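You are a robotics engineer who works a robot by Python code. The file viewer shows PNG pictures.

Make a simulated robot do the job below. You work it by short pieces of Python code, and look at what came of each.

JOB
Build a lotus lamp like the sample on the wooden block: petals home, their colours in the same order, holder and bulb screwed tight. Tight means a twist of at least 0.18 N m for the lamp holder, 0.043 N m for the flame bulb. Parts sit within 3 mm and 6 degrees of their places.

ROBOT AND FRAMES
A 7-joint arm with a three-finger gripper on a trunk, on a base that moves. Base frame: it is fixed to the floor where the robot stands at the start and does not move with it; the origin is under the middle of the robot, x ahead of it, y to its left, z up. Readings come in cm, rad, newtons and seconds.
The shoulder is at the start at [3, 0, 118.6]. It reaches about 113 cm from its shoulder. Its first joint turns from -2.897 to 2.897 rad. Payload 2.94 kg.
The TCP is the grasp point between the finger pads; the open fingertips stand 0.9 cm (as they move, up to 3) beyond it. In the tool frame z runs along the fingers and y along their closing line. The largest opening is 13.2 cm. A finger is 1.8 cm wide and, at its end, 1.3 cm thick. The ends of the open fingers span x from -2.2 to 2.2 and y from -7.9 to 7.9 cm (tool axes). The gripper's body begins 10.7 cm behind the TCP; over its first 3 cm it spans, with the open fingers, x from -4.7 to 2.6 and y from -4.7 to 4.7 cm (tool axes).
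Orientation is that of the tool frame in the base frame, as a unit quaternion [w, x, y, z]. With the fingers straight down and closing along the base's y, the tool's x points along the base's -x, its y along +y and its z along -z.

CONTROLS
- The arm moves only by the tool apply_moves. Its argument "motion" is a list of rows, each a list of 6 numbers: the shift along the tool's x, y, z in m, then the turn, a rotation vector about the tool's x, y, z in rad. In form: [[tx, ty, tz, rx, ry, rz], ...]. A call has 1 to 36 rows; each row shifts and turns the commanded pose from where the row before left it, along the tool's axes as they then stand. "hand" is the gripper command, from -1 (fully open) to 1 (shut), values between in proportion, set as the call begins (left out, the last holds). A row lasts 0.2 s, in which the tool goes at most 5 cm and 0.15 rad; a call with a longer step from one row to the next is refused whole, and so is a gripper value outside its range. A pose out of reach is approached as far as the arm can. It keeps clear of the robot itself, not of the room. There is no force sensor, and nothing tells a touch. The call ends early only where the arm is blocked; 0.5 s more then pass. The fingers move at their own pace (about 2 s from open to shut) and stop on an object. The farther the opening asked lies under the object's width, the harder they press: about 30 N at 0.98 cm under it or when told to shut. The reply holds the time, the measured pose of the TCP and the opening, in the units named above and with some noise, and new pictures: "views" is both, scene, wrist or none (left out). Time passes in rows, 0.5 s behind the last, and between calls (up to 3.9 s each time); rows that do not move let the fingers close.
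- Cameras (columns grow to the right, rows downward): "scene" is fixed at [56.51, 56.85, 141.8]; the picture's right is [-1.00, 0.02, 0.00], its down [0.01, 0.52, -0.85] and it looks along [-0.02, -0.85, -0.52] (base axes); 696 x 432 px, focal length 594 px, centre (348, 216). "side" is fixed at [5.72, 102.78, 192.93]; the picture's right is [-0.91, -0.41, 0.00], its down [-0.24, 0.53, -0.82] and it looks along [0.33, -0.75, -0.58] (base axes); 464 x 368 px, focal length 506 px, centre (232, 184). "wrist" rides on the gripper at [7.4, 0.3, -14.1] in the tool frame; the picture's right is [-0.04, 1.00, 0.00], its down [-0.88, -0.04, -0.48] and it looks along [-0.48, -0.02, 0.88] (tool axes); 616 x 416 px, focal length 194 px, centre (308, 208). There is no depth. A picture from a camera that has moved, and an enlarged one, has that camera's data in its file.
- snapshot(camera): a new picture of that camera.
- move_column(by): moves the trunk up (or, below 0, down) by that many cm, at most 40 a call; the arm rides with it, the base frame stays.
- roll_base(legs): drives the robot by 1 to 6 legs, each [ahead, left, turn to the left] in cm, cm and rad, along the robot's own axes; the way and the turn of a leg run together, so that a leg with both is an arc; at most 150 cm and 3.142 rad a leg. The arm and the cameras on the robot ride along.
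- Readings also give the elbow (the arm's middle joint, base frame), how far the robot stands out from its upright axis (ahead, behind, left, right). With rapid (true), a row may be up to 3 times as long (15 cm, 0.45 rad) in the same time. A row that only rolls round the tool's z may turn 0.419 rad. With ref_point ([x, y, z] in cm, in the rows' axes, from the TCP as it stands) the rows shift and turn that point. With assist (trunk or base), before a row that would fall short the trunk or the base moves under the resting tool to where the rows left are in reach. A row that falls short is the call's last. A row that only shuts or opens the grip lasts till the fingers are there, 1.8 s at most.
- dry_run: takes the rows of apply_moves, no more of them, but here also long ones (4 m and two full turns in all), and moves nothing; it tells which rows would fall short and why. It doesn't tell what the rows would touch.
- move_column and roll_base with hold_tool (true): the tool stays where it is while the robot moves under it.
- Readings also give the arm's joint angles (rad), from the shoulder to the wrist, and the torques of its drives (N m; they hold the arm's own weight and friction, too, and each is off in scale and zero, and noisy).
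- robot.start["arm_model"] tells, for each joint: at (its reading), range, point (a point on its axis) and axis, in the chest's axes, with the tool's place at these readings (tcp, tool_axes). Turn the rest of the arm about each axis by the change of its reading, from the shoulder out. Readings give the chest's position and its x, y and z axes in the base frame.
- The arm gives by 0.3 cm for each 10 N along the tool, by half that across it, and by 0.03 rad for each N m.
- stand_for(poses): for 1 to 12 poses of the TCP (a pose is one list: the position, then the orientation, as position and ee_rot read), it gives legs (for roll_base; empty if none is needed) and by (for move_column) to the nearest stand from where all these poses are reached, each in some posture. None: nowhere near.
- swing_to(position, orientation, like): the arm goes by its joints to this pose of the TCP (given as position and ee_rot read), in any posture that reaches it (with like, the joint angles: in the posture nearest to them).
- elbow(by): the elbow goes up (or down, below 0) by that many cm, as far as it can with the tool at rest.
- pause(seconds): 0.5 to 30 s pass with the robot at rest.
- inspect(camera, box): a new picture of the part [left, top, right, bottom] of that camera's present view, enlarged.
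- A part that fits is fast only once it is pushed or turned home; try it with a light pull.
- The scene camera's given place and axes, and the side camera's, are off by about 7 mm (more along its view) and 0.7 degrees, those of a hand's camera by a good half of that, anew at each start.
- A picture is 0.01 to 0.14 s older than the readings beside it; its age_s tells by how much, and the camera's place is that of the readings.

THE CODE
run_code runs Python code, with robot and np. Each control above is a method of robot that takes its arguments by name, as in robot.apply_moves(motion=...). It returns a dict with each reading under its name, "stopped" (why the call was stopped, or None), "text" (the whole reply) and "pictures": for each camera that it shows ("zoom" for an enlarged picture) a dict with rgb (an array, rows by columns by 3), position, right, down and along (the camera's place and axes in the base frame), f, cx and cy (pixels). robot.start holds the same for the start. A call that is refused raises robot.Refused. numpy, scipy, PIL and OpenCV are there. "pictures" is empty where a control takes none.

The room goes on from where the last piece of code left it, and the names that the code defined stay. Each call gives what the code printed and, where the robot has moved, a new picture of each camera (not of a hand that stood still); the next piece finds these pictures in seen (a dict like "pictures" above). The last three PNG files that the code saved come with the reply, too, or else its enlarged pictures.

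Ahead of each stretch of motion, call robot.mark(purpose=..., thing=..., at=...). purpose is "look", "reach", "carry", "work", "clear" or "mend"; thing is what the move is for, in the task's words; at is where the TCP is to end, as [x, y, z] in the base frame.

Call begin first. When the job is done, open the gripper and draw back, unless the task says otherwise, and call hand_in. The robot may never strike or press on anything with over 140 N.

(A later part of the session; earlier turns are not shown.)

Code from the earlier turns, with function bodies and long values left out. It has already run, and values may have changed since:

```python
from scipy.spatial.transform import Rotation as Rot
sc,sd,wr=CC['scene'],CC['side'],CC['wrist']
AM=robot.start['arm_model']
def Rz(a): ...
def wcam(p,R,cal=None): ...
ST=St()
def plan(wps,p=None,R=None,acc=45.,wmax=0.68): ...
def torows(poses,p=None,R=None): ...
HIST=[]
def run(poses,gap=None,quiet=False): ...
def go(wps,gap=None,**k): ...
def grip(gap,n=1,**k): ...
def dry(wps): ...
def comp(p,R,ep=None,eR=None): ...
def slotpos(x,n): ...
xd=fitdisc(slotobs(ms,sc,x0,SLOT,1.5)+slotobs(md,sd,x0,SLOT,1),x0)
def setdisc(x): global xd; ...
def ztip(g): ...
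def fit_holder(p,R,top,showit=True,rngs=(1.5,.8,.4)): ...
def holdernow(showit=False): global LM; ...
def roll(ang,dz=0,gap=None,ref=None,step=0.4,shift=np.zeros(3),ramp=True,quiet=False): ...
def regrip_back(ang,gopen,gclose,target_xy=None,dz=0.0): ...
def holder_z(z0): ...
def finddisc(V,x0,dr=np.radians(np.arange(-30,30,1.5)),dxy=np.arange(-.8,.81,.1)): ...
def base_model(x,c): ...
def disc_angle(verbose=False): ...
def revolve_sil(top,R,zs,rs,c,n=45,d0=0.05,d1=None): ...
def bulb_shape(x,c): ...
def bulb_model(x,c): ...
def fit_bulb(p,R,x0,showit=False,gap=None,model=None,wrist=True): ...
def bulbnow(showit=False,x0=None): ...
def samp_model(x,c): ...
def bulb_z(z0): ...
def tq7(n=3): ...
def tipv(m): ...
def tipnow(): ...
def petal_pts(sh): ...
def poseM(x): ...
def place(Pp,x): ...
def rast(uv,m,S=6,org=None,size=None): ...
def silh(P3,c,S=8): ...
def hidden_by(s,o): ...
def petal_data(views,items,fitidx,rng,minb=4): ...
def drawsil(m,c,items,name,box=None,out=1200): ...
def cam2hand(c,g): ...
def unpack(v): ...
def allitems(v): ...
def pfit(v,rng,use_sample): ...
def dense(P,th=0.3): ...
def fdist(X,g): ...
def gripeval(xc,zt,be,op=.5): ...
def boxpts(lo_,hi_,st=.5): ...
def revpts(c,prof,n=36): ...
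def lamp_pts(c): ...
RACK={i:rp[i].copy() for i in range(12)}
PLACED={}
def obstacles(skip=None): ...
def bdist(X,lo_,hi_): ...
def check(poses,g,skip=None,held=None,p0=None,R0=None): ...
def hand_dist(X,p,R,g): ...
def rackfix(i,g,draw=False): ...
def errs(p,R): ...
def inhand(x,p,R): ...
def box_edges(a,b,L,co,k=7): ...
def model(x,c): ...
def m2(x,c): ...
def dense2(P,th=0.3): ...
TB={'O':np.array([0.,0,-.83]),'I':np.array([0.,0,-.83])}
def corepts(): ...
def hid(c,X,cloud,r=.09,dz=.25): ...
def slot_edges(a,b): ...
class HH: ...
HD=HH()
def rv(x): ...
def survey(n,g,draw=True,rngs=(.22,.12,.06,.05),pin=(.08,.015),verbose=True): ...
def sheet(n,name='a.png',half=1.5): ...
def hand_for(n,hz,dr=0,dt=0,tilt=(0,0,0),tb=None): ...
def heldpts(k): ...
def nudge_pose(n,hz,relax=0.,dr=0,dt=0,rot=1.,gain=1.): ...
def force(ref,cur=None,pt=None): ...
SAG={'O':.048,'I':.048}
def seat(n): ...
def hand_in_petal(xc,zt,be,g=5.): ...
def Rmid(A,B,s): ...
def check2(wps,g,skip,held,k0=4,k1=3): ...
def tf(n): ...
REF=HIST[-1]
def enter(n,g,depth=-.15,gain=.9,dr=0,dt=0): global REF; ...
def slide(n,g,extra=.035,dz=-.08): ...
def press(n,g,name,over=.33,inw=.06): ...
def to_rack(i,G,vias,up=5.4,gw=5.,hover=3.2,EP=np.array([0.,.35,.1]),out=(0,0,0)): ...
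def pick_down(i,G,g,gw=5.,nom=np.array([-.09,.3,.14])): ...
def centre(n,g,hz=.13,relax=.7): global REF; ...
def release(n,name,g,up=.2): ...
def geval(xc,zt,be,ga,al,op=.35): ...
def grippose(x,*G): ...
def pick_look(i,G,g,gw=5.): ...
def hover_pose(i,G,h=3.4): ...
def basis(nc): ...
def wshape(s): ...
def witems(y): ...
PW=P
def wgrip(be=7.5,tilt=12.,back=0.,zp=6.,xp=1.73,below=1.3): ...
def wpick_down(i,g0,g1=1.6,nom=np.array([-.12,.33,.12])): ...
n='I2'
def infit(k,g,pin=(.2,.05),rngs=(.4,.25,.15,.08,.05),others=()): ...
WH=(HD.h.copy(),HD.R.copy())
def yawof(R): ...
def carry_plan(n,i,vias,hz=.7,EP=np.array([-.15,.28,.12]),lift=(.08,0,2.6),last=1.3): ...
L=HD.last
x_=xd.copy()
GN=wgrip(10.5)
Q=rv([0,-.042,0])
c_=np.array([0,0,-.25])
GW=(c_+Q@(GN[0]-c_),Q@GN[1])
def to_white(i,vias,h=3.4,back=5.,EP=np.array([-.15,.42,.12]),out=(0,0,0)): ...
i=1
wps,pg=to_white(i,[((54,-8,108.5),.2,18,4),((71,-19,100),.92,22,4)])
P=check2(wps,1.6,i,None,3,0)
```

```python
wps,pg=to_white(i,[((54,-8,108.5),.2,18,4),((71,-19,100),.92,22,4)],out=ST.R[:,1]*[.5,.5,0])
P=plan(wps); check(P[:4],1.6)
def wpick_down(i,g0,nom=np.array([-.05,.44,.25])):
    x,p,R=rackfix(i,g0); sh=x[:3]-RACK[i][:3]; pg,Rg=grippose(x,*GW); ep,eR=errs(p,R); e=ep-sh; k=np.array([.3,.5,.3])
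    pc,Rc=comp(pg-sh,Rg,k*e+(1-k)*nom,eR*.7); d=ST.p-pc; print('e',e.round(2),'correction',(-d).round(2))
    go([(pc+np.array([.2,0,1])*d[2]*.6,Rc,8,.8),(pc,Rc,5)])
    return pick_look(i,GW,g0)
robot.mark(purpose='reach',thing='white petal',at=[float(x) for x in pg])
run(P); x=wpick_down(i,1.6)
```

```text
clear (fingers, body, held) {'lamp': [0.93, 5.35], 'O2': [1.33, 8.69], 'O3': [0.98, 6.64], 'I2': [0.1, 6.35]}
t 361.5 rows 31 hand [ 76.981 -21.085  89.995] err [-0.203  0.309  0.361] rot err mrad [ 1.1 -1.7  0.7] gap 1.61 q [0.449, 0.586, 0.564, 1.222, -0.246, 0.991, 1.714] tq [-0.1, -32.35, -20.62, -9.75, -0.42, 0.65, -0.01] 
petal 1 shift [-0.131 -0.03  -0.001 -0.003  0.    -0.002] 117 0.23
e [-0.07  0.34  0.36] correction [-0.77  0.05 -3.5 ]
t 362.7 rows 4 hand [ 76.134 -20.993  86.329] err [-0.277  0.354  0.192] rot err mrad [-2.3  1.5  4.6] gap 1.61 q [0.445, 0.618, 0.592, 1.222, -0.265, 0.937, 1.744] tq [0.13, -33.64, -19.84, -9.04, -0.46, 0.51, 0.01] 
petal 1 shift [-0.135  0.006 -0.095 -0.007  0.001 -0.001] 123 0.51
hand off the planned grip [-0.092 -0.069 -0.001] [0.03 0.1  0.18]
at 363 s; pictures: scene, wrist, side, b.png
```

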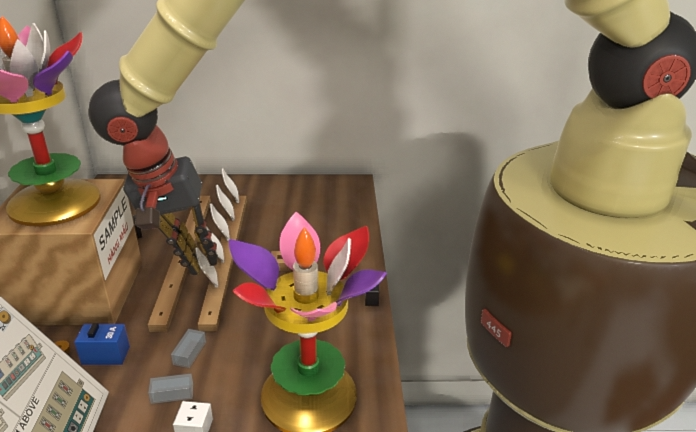

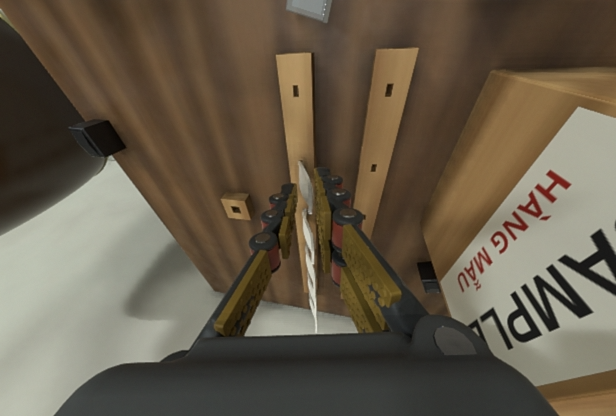

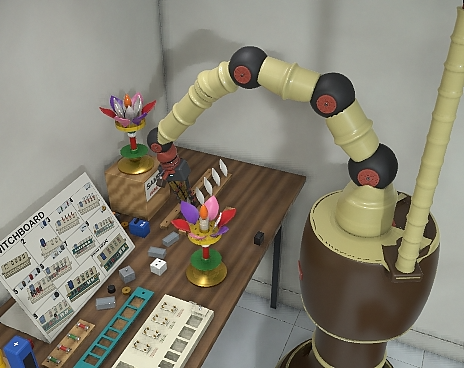

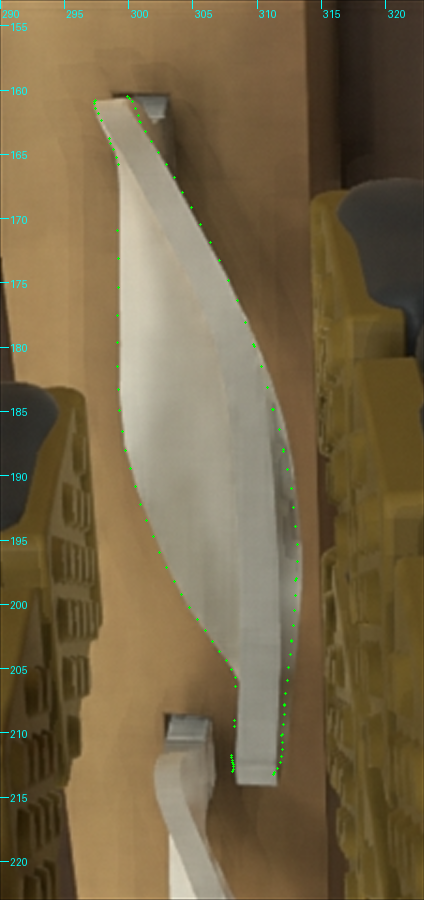

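```python
def wclose():
    global REF
    REF=HIST[-1]; grip(0,1); F,_=force(REF); print('side load',F.round(1)); HD.h,HD.R=WH[0].copy(),WH[1].copy()
    others=[place(PW,x) for j,x in RACK.items() if j!=i]; infit('I',.48,pin=(.12,.015),rngs=(.25,.15,.08),others=others) ; return F
def wvias(n,first):
    e=slotpos(xd,n)[1][:,0]; return first+[(tuple(e*1.3+[0,0,8.2]),1,.97,16,2),(tuple(e*.4+[0,0,4.5]),1,1,12,1.5)]
F=wclose(); HD.h,HD.R=WH[0].copy(),WH[1].copy(); n='I3'
wps=carry_plan(n,i,wvias(n,[((74,-20,99),0,.15,16,4),((63,-13,111.5),0,.65,20,4)]),EP=np.array([-.18,.36,.02]),lift=(0,0,2.4))
P=check2(wps,.48,i,heldpts('I'),3,1); dry(wps)
```

```text
t 363.9 rows 1 hand [ 76.19  -21.028  86.354] err [-0.221  0.319  0.216] rot err mrad [-1.9  1.1  4.7] gap 0.49 q [0.445, 0.62, 0.59, 1.22, -0.265, 0.937, 1.742] tq [0.02, -33.47, -19.79, -8.96, -0.41, 0.71, -0.01] 
side load [-0.5  0.2  0.3]
in hand moved [-0.14  0.11  0.32] [ 1.8 -0.1 -1.1] tb [ 0.049 -0.    -0.821] hand [ 0.1  -0.05  0.04] med 0.74 180
end [ 57.47  -3.44 104.29] yaw -1.58 2.76
clear (fingers, body, held) {'lamp': [1.78, 7.13, 1.28], 'O3': [3.34, 9.0, 1.43], 'O4': [2.75, 8.49, 1.21], 'O5': [5.17, 8.12, 3.61], 'I2': [2.56, 9.0, 1.41]}
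38 every row is in reach
at 364 s; pictures: scene, wrist, side, a.png, b.png, c.png
```

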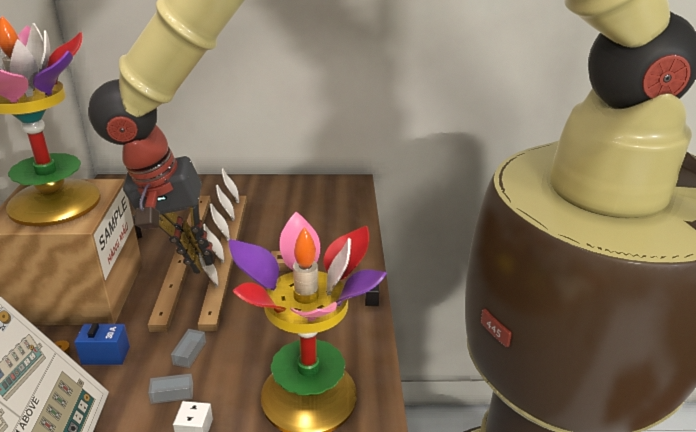

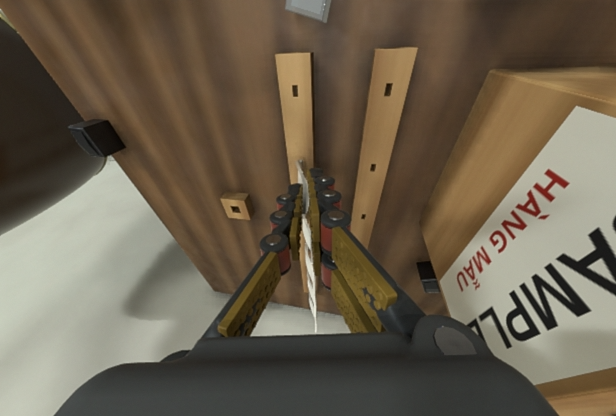

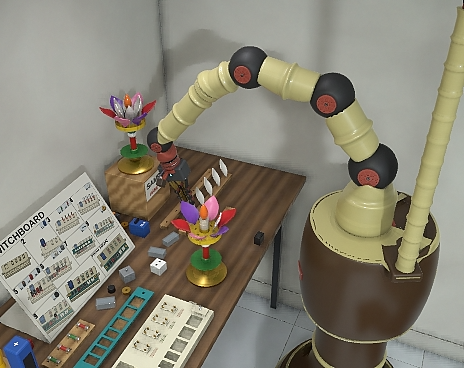

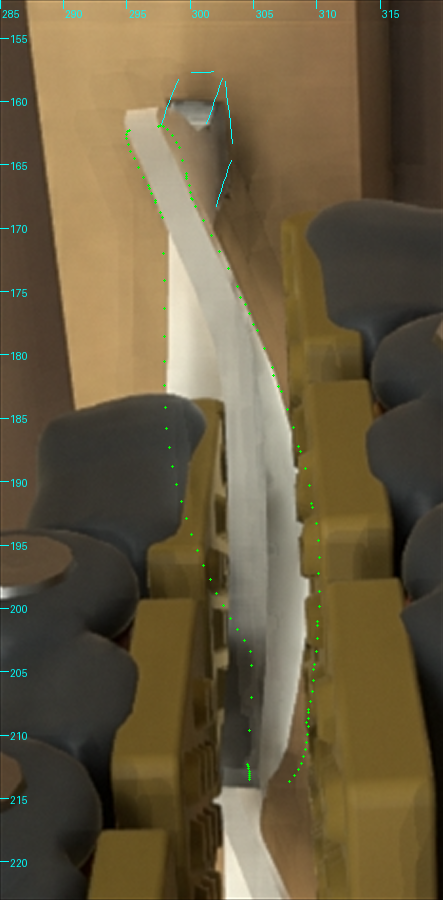

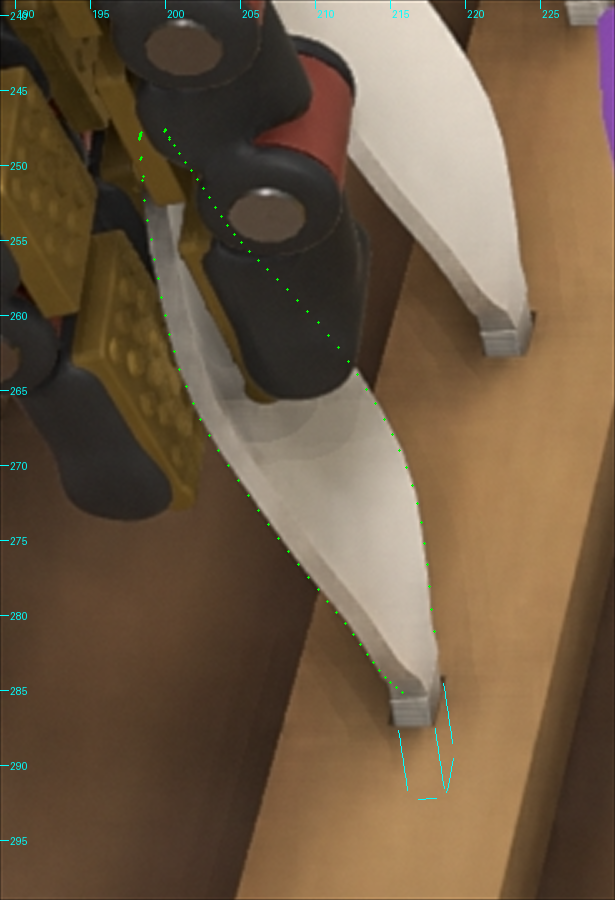

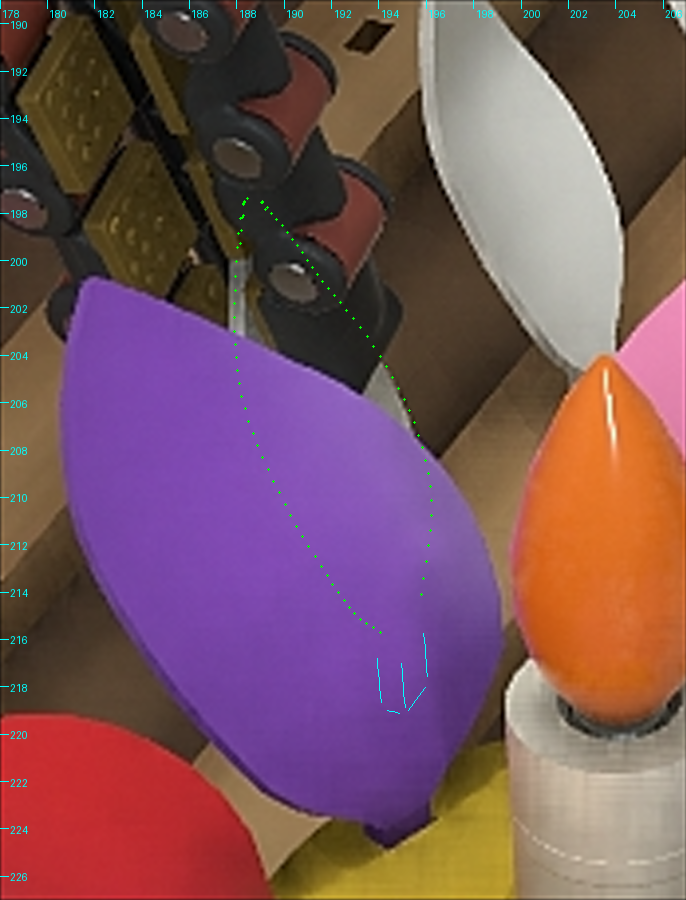

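```python
P=plan(wps,wmax=.745); print(len(P),max(np.linalg.norm(r_[3:]) for r_ in torows(P)))
if len(P)>36:
    wps[0]=(wps[0][0],None,8,.9); wps[-2]=wps[-2][:2]+(12,.8); P=plan(wps,wmax=.748,acc=55); print(len(P))
robot.mark(purpose='carry',thing='white petal',at=[float(x) for x in hand_for(n,-1)[0]])
run(P); del RACK[i]
HD.tbp=np.array([.015,.008,.015]); r=survey(n,.48,tr=.09,pin=(.1,.012))
```

```text
36 0.1456431050846106
t 372.1 rows 36 hand [ 57.201  -2.988 104.568] err [-0.273  0.449  0.275] rot err mrad [-3.6 -0.1 -3.5] gap 0.49 q [0.319, -0.058, 0.611, 1.843, 0.351, 0.874, -2.887] tq [0.54, -17.75, -16.38, -9.43, 0.47, 0.35, -0.07] 
I3 tab-slot [0.003 0.149 0.883] tilt deg [ 0.7  -0.26 -0.14] +- [0.005 0.006 0.009] [0.15 0.24 0.38]
    sw72:0.02 tw32:0.08 bw58:0.09 sS58:0.02 bS31:0.02 ss66:0.04 ts26:0.02 bs34:0.03 | dhand [ 0.05 -0.03 -0.16] inhand [ 0.14 -0.01 -0.13] [-0.1  0.4 -0.2] tb [ 0.075 -0.001 -0.791] disc [ 0.004 -0.014 -0.014] [ 0.5 -1.   0.8] slot [0.225 0.424] true-cmd [-0.223  0.416  0.116]
at 372 s; pictures: scene, wrist, side, a.png
```

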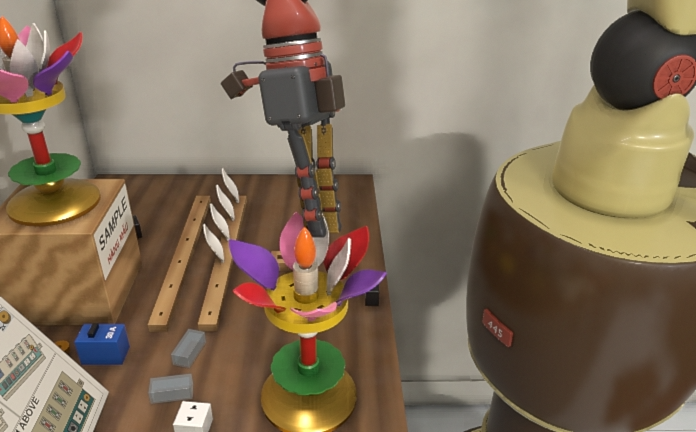

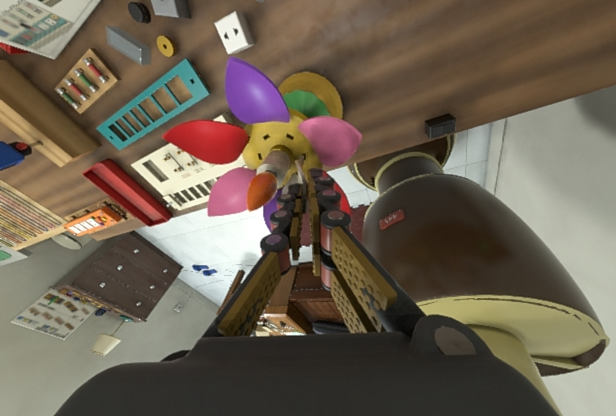

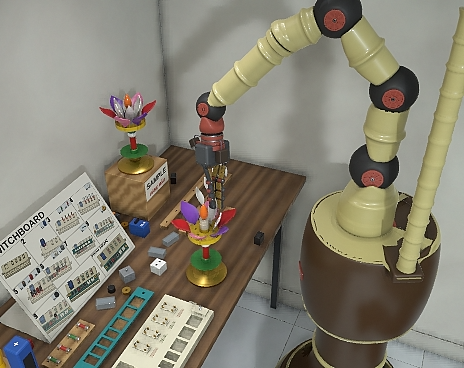

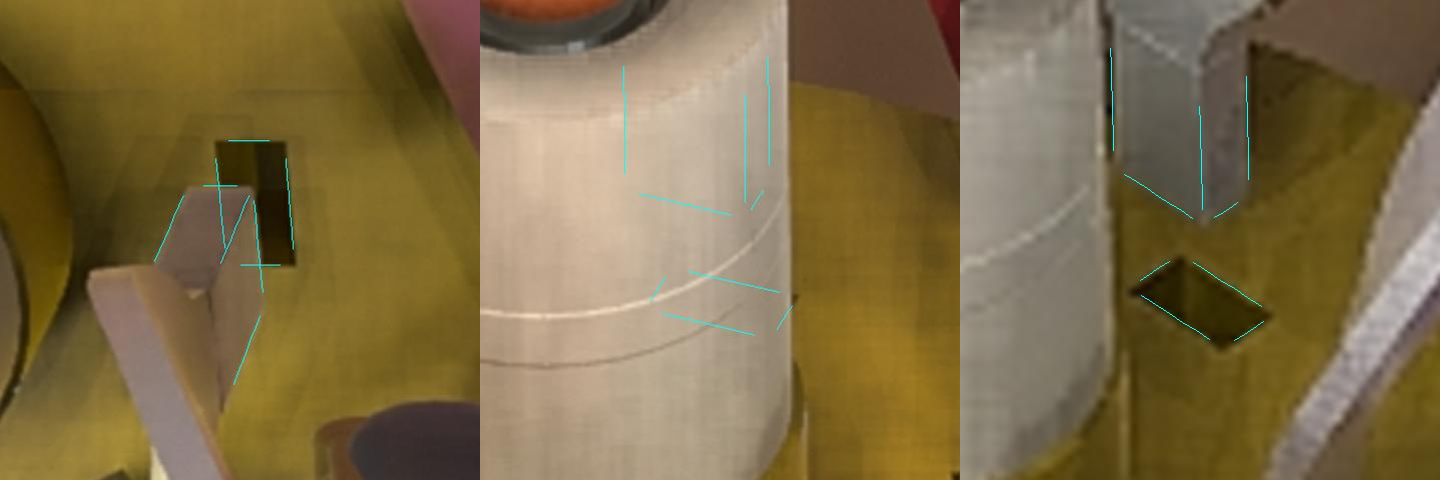

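```python
print([l for l in ST.r['text'].split('\n') if 'allow' in l])
NOM=np.array([-.2,.36,.08]); r=centre(n,.48,hz=.14,relax=.5)
```

```text
["joints allow a turn about the tool's z of: [5.934, 0.0]"]
cmd [-0.069  0.017 -0.734]
t 373.1 rows 3 hand [ 57.114  -2.918 103.77 ] err [-0.29   0.502  0.211] rot err mrad [-2.9 -9.5  2. ] gap 0.49 q [0.325, -0.051, 0.621, 1.845, 0.365, 0.866, -2.913] tq [0.74, -18.36, -16.66, -10.43, 0.32, 0.56, -0.02] 
I3 tab-slot [ 0.036 -0.033  0.176] tilt deg [0.4  0.17 0.23] +- [0.005 0.006 0.009] [0.15 0.17 0.33]
    sw65:0.02 tw32:0.05 bw58:0.13 sS58:0.01 bS31:0.05 ss57:0.04 ts33:0.05 bs35:0.07 | dhand [-0.   -0.14 -0.06] inhand [-0.   -0.01  0.  ] [0.  0.  0.1] tb [ 0.075 -0.002 -0.8  ] disc [ 0.004 -0.008 -0.007] [-0.2 -0.3  0.7] slot [0.225 0.425] true-cmd [-0.294  0.363  0.147]
at 373 s; pictures: scene, wrist, side, a.png
```

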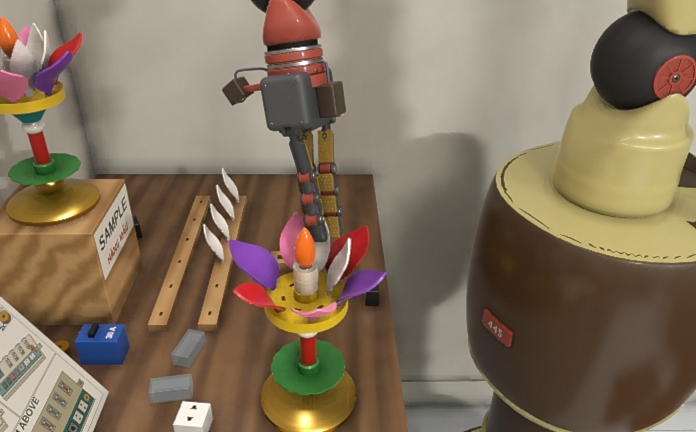

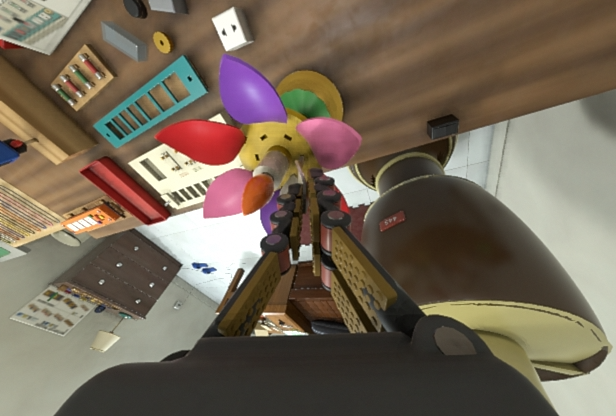

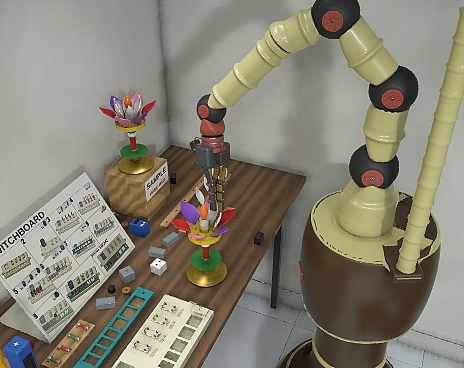

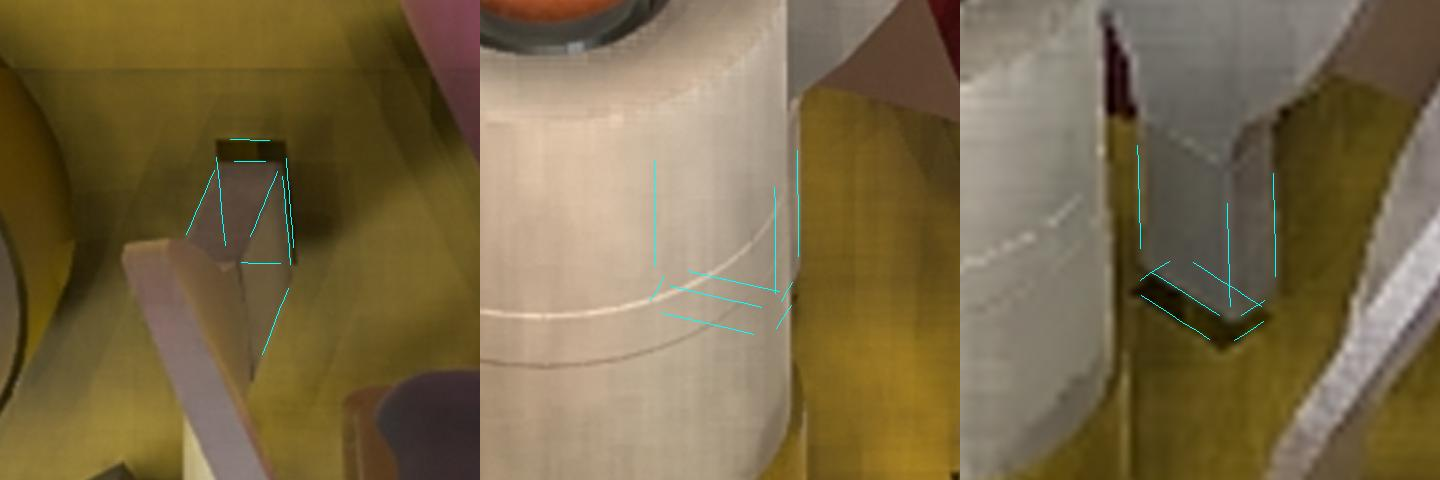

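```python
print(AM['range'][6]); dry([(ST.p+[0,0,-2.5],None,2)])
r,F=enter(n,.48,depth=-.16,gain=.75)
```

```text
[-3.00197, 3.00197]
7 every row is in reach
cmd [ 0.032  0.017 -0.336]
t 373.8 rows 3 hand [ 57.22   -2.909 103.583] err [-0.217  0.494  0.36 ] rot err mrad [ -4.8 -10.1   0.8] gap 0.49 q [0.321, -0.049, 0.623, 1.843, 0.365, 0.86, -2.913] tq [-0.99, -17.19, -15.06, -8.81, 0.5, 0.48, -0.04] 
I3 tab-slot [-0.046 -0.006  0.006] tilt deg [0.58 0.2  0.17] +- [0.011 0.016 0.017] [0.21 0.19 0.36]
    sw70:0.02 tw20:0.10 bw58:0.12 sS58:0.02 bS31:0.03 ss55:0.04 ts21:0.03 bs32:0.08 | dhand [-0.06 -0.06 -0.05] inhand [ 0. -0. -0.] [0.1 0.1 0. ] tb [ 0.076  0.    -0.791] disc [ 0.003 -0.003 -0.002] [-1.   0.7  0.7] slot [0.225 0.424] true-cmd [-0.28   0.432  0.314]
force r,t,z [-2.  -1.  -3.9]
at 374 s; pictures: scene, wrist, side, a.png
```

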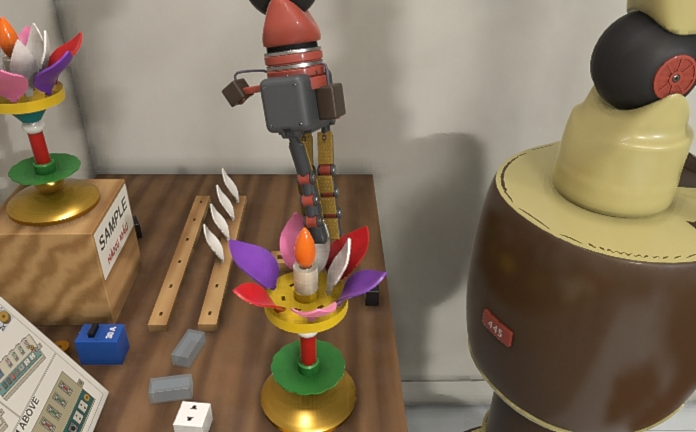

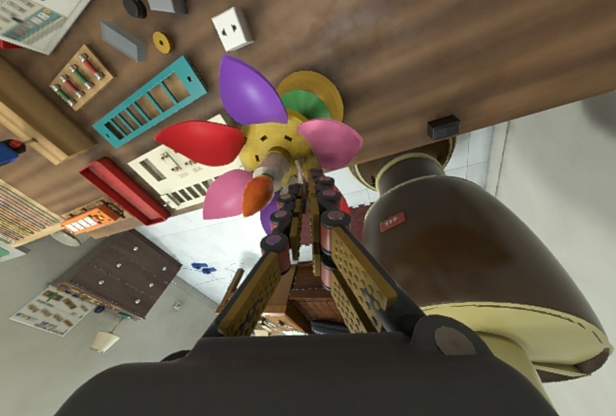

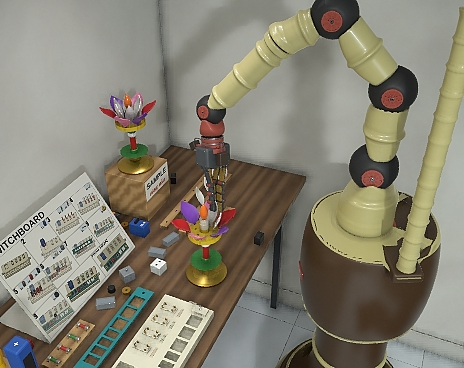

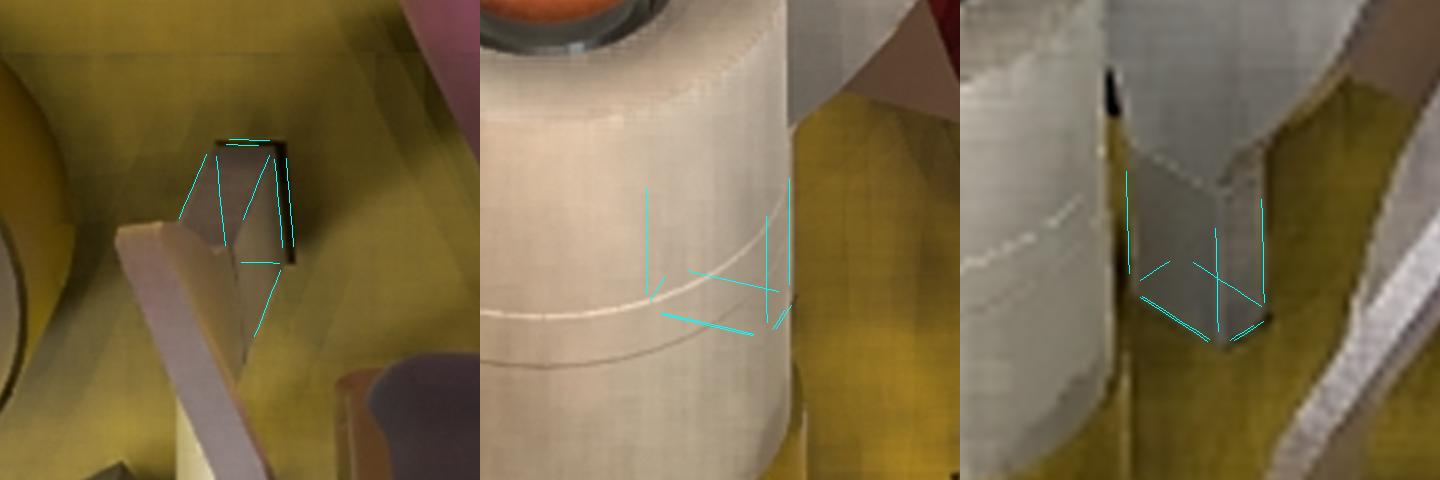

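```python
r,F=slide(n,.48,.07,dz=0)
```

```text
t 374.4 rows 2 hand [ 57.136  -3.13  103.502] err [-0.274  0.386  0.279] rot err mrad [-4.  -8.5  3.1] gap 0.49 q [0.325, -0.049, 0.625, 1.843, 0.367, 0.86, -2.918] tq [0.69, -17.64, -16.03, -9.13, 0.38, 0.5, -0.05] 
I3 tab-slot [ 0.009 -0.021 -0.099] tilt deg [0.43 0.34 0.14] +- [0.011 0.016 0.016] [0.21 0.2  0.37]
    sw68:0.02 tw19:0.06 bw57:0.12 sS58:0.01 bS33:0.02 ss56:0.05 ts19:0.02 bs33:0.04 | dhand [-0.01  0.09 -0.09] inhand [-0.   -0.01 -0.01] [ 0.1 -0.1  0.1] tb [ 0.077 -0.001 -0.791] disc [ 0.003 -0.009 -0.007] [-0.7  0.3  0.3] slot [0.225 0.425] true-cmd [-0.28   0.473  0.193]
force r,t,z [-0.4 -0.4 -2. ]
at 374 s; pictures: scene, wrist, side, a.png
```

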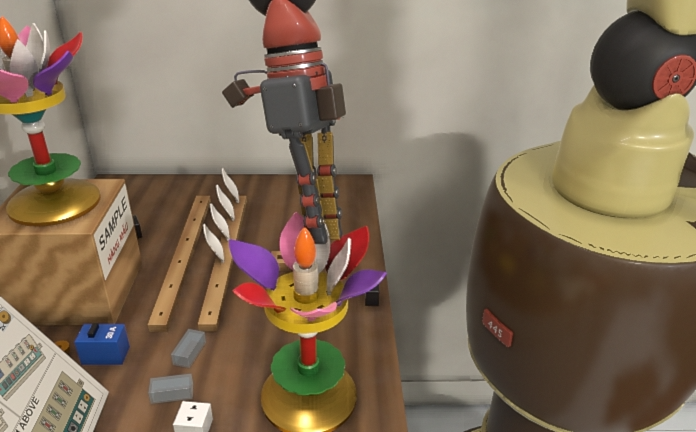

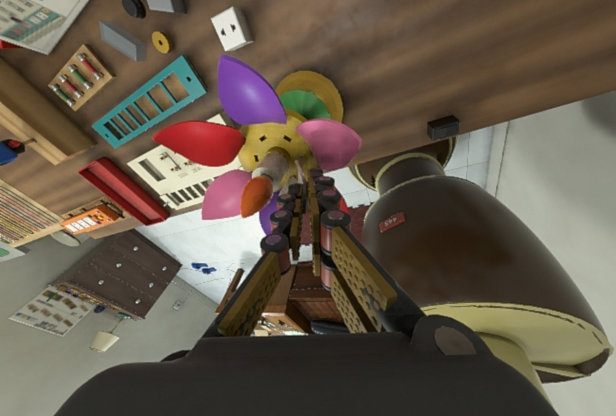

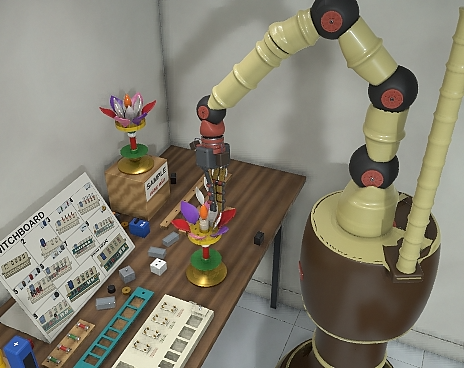

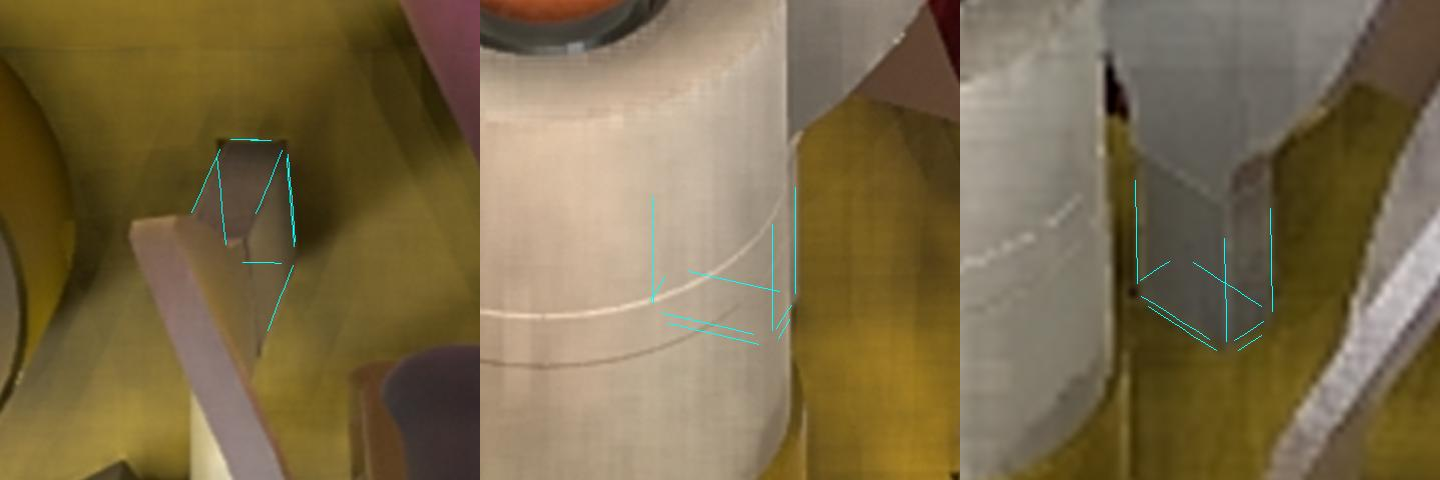

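```python
r,F=press(n,.48,'white',over=.95,inw=-.03)
```

```text
force r,t,z [-0.4 -0.4 -2. ]
t 376.3 rows 8 hand [ 57.204  -3.246 102.551] err [-0.215  0.306  1.18 ] rot err mrad [ 8.9 -1.9  0.5] gap 0.49 q [0.333, -0.023, 0.637, 1.826, 0.384, 0.853, -2.943] tq [0.55, -9.82, -9.56, -6.55, -0.57, -2.25, 0.01] 
I3 tab-slot [-0.032  0.037 -0.989] tilt deg [-0.25  1.67  0.6 ] +- [0.032 0.03  0.023] [0.36 0.35 0.67]
    sw69:0.02 bw55:0.22 sS58:0.02 bS31:0.04 ss56:0.05 bs32:0.07 | dhand [ 0.04  0.07 -0.05] inhand [-0.01 -0.05  0.  ] [ 0.7 -0.2 -0.7] tb [ 0.075 -0.    -0.791] disc [ 0.006 -0.003 -0.003] [-0.1  0.6  0.5] slot [0.225 0.425] true-cmd [-0.172  0.378  1.131]
force r,t,z [ -3.    4.4 -22.9]
at 376 s; pictures: scene, wrist, side, a.png
```

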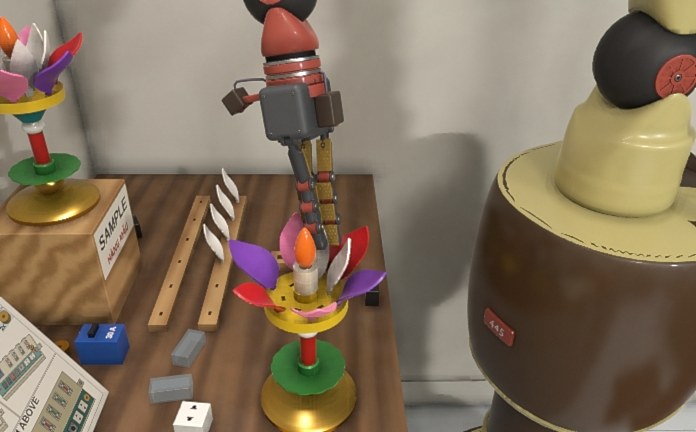

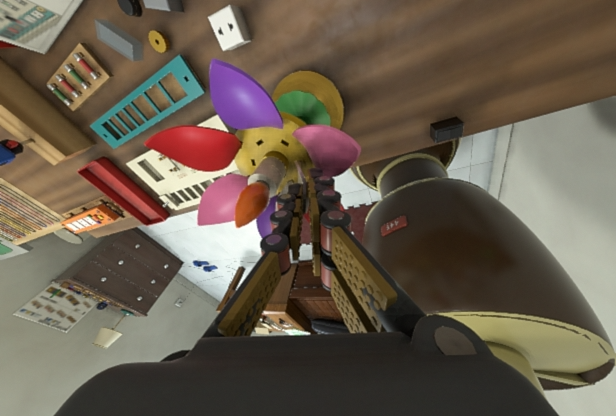

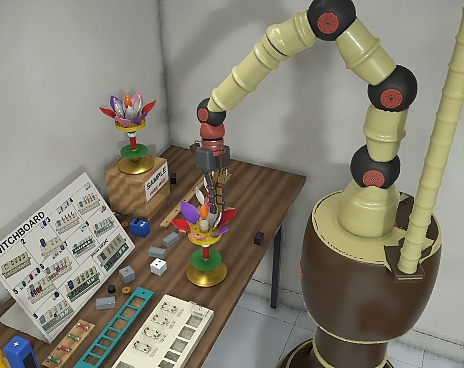

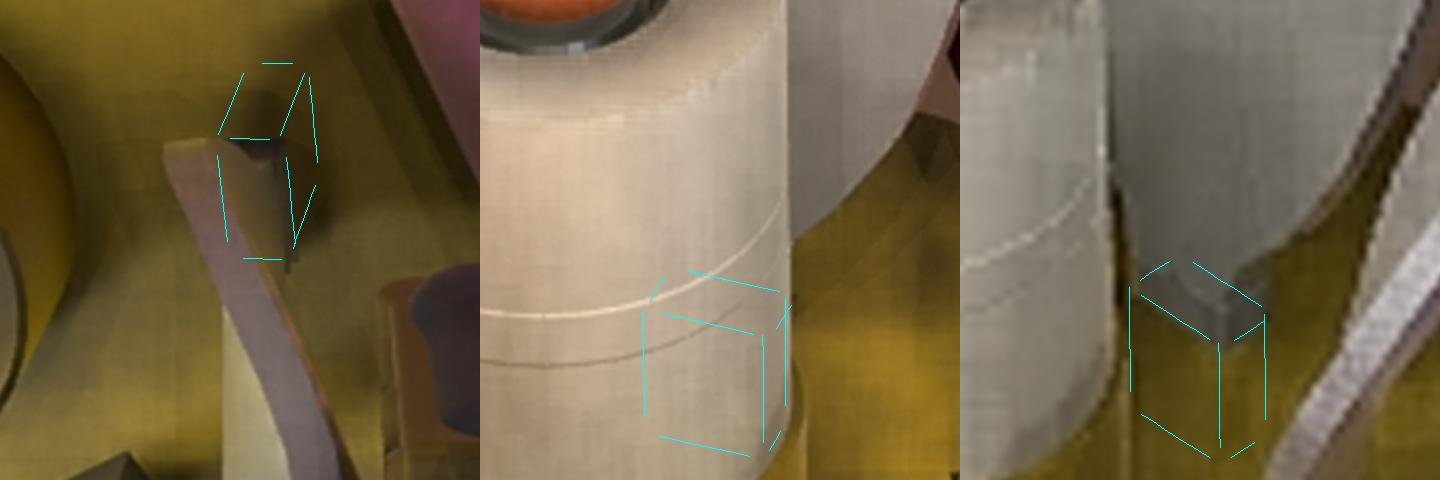

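```python
go([(ST.p+slotpos(xd,n)[1]@[-.03,0,.82],None,2.5)]); tf(n)
r=release(n,'white',1.6,up=.08)
```

```text
t 377.0 rows 2 hand [ 57.283  -3.173 102.551] err [-0.146  0.351  0.359] rot err mrad [-3.5  2.6 -2.8] gap 0.49 q [0.326, -0.028, 0.634, 1.831, 0.37, 0.855, -2.92] tq [1.86, -17.92, -16.43, -10.1, 0.25, -0.58, 0.04] 
force r,t,z [-0.5  2.6 -3.5]
t 378.3 rows 2 hand [ 57.085  -3.14  102.567] err [-0.292  0.374  0.295] rot err mrad [-3.5 -8.3 -2. ] gap 1.61 q [0.326, -0.04, 0.637, 1.843, 0.375, 0.841, -2.925] tq [0.04, -18.3, -16.54, -9.31, 0.26, 0.52, 0.0] 
I3 tab-slot [-0.308  0.062 -0.889] tilt deg [1.88 5.94 4.9 ] +- [0.014 0.022 0.018] [0.26 0.16 0.35]
    sw70:0.02 tw1:0.05 bw90:0.26 sS58:0.02 bS36:0.05 ss51:0.04 ts1:0.03 bs43:0.07 | dhand [ 0.06  0.06 -0.02] inhand [-0.01 -0.19 -0.08] [ 1.   0.9 -5.6] tb [ 0.073  0.002 -0.791] disc [ 0.008 -0.012 -0.009] [-1.2  0.6  1.7] slot [0.225 0.424] true-cmd [-0.233  0.435  0.28 ]
at 378 s; pictures: scene, wrist, side, a.png
```

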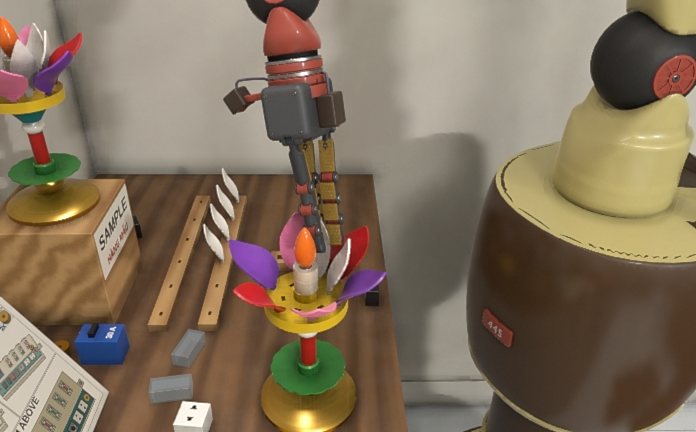

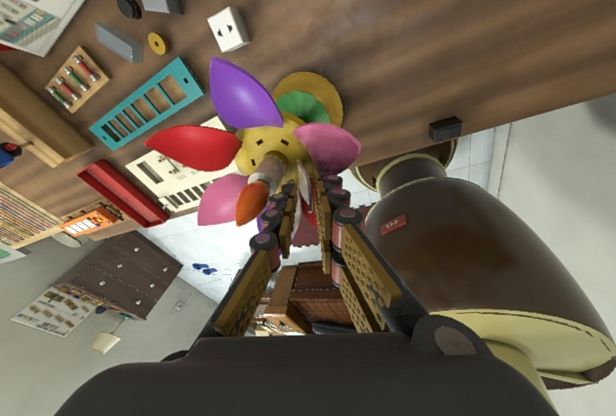

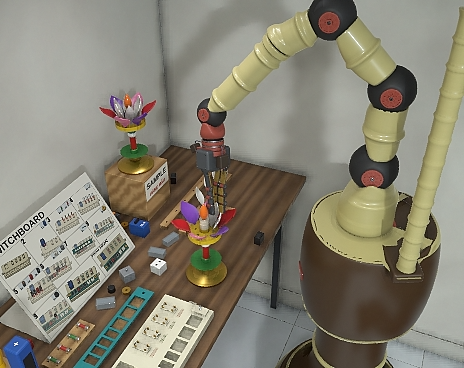

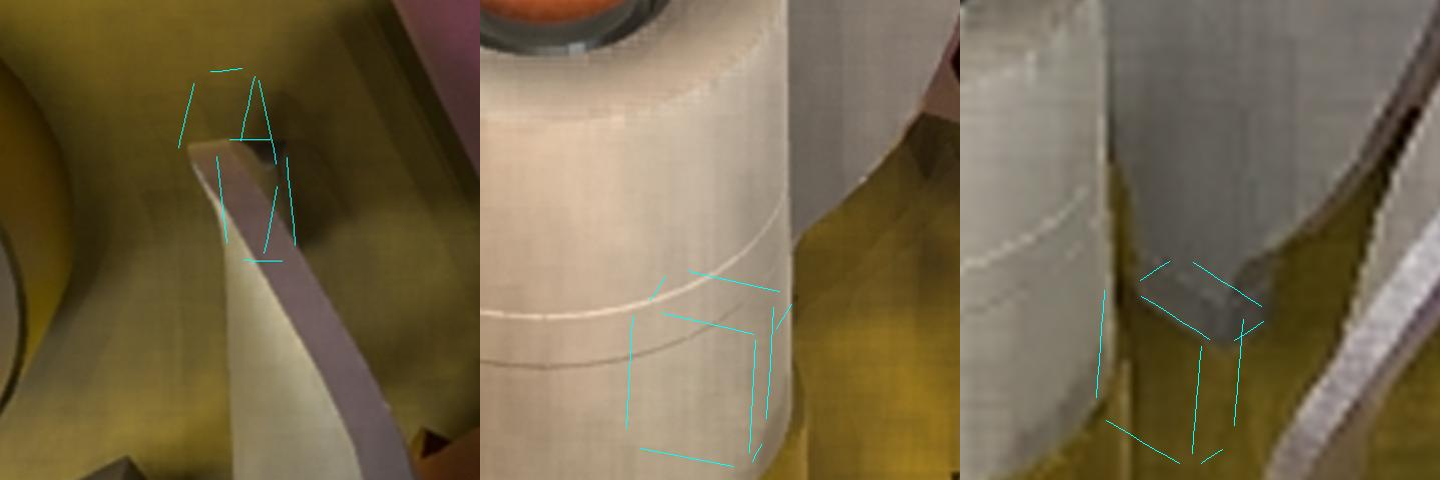

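```python
import inspect as _insp
x_=xd.copy(); x_[:5]=[58.71,1.286,95.85,0,0]; setdisc(x_)
TB['I']=np.array([0.065,0,-0.78])
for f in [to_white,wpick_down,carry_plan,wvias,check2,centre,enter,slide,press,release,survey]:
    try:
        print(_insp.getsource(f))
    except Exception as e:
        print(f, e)
print(RACK.keys(), PLACED)
print(ST.p, ST.R)
```

```text
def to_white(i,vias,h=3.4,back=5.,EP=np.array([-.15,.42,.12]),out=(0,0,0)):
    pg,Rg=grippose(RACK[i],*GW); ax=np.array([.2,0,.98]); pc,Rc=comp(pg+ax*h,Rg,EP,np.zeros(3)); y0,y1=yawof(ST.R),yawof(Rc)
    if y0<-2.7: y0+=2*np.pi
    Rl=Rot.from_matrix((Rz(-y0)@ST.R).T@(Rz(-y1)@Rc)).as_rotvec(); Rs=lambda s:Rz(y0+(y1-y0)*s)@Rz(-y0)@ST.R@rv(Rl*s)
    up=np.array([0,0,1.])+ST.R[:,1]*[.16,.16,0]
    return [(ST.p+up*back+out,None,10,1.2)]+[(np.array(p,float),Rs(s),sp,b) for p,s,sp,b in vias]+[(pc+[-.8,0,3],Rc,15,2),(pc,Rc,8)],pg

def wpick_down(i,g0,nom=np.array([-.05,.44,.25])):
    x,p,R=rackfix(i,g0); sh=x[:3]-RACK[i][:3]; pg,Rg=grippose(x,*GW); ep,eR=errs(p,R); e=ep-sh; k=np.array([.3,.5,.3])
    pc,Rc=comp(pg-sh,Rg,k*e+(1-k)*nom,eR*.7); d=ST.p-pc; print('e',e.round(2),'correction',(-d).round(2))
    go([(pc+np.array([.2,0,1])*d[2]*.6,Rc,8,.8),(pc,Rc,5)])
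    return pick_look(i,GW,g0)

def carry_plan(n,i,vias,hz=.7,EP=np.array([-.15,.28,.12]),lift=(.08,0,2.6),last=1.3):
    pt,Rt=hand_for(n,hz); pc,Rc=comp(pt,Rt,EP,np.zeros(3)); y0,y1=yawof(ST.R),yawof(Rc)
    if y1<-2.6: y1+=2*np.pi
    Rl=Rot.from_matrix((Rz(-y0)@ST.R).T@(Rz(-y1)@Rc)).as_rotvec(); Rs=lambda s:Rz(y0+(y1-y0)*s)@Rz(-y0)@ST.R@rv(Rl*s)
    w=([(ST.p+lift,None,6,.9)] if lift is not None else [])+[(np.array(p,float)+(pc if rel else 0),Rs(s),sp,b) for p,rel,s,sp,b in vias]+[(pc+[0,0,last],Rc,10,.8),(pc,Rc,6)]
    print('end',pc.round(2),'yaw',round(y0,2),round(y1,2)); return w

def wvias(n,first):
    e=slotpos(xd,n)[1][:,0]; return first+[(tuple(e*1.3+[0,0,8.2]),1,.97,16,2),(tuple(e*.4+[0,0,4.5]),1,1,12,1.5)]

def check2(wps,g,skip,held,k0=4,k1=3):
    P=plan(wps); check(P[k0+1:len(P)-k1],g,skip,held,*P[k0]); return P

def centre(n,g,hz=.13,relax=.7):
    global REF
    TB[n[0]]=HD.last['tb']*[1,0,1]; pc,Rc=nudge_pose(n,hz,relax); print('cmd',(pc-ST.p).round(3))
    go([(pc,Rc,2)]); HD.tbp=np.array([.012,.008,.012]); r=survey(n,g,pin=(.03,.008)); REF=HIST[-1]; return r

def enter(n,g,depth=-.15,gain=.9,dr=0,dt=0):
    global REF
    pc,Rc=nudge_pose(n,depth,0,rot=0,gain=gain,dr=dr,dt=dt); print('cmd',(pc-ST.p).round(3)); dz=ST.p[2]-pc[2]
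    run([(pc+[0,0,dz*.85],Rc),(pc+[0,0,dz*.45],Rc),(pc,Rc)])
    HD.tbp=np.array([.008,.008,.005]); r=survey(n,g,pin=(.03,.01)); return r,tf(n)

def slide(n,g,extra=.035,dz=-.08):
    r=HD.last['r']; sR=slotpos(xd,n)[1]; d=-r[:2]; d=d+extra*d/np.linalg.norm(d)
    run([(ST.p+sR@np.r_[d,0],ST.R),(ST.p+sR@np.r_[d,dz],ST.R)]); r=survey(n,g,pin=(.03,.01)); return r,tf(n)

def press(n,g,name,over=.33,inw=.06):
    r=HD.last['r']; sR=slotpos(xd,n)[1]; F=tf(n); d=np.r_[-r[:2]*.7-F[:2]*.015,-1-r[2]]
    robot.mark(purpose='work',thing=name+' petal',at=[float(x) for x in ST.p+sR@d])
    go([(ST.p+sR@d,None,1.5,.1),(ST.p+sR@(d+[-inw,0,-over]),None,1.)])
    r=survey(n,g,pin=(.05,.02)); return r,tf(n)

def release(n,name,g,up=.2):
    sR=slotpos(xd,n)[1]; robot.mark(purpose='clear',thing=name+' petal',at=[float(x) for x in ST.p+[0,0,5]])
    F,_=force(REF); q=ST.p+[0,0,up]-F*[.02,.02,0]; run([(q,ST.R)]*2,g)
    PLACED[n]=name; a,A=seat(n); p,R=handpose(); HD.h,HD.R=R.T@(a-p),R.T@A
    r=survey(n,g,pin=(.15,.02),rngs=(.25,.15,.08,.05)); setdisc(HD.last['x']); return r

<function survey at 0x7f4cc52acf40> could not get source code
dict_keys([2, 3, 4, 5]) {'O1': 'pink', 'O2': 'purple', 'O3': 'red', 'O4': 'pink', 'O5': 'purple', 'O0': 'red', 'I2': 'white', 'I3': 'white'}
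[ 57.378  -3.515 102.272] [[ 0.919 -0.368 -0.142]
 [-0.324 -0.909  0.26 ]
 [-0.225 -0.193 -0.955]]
at 378 s; pictures: none, as the robot has not moved
```

```python
print({k:v.round(2) for k,v in RACK.items()})
for n in ['I4','I5','I0','I1']:
    pt,Rt=hand_for(n,.7); print(n,pt.round(2),np.degrees(yawof(Rt)).round(1))
print(yawof(ST.R))
```

```text
{2: array([ 74.19, -27.99,  79.47,  -0.  ,   0.07,  -0.01]), 3: array([ 74.15, -34.79,  79.47,  -0.  ,   0.07,  -0.01]), 4: array([ 74.11, -41.6 ,  79.47,  -0.  ,   0.07,  -0.01]), 5: array([ 74.07, -48.41,  79.47,  -0.  ,   0.07,  -0.01])}
I4 [ 61.42  -1.87 104.32] -147.2
I5 [ 62.8    2.05 104.32] -87.2
I0 [ 60.09   5.21 104.32] -27.2
I1 [ 56.     4.44 104.32] 32.8
2.7569183794930625
at 378 s; pictures: none, as the robot has not moved
```

```python
i=2; y=RACK[i][1]
wps,pg=to_white(i,[((59.5,-10.5,108.5),0.2,16,4),((71,y+2,100),.92,20,4)],out=ST.R[:,1]*[.5,.5,0])
P=check2(wps,1.6,i,None,3,0); check(P[:4],1.6); dry(wps); print(pg)
print(np.array([p for p,R in P]).round(1)[::2])
```

```text
clear (fingers, body, held) {'sample': [9.0, 2.26], 'rack': [3.65, 9.0], 'own': [0.63, 8.83], 'O4': [3.17, 9.0], 'I3': [2.56, 9.0]}
clear (fingers, body, held) {'lamp': [1.44, 5.43], 'O3': [1.01, 8.66], 'O4': [0.55, 6.57], 'I2': [1.97, 8.09], 'I3': [0.41, 6.31]}
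38 every row is in reach
[ 76.311 -27.776  86.422]
[[ 57.3  -3.7 103.1]
 [ 57.   -4.8 106.9]
 [ 57.8  -6.6 107.7]
 [ 58.6  -8.4 108. ]
 [ 59.5 -10.1 108. ]
 [ 60.4 -11.6 107.7]
 [ 61.3 -13.  107.1]
 [ 62.3 -14.3 106.4]
 [ 63.3 -15.6 105.7]
 [ 64.3 -17.  104.9]
 [ 65.3 -18.3 104.2]
 [ 66.3 -19.6 103.5]
 [ 67.3 -21.  102.7]
 [ 68.3 -22.3 102. ]
 [ 69.3 -23.7 101.3]
 [ 70.5 -25.  100.2]
 [ 72.3 -26.4  98.1]
 [ 75.6 -27.9  93.7]
 [ 76.9 -28.2  90.5]]
at 378 s; pictures: scene, wrist, side
```

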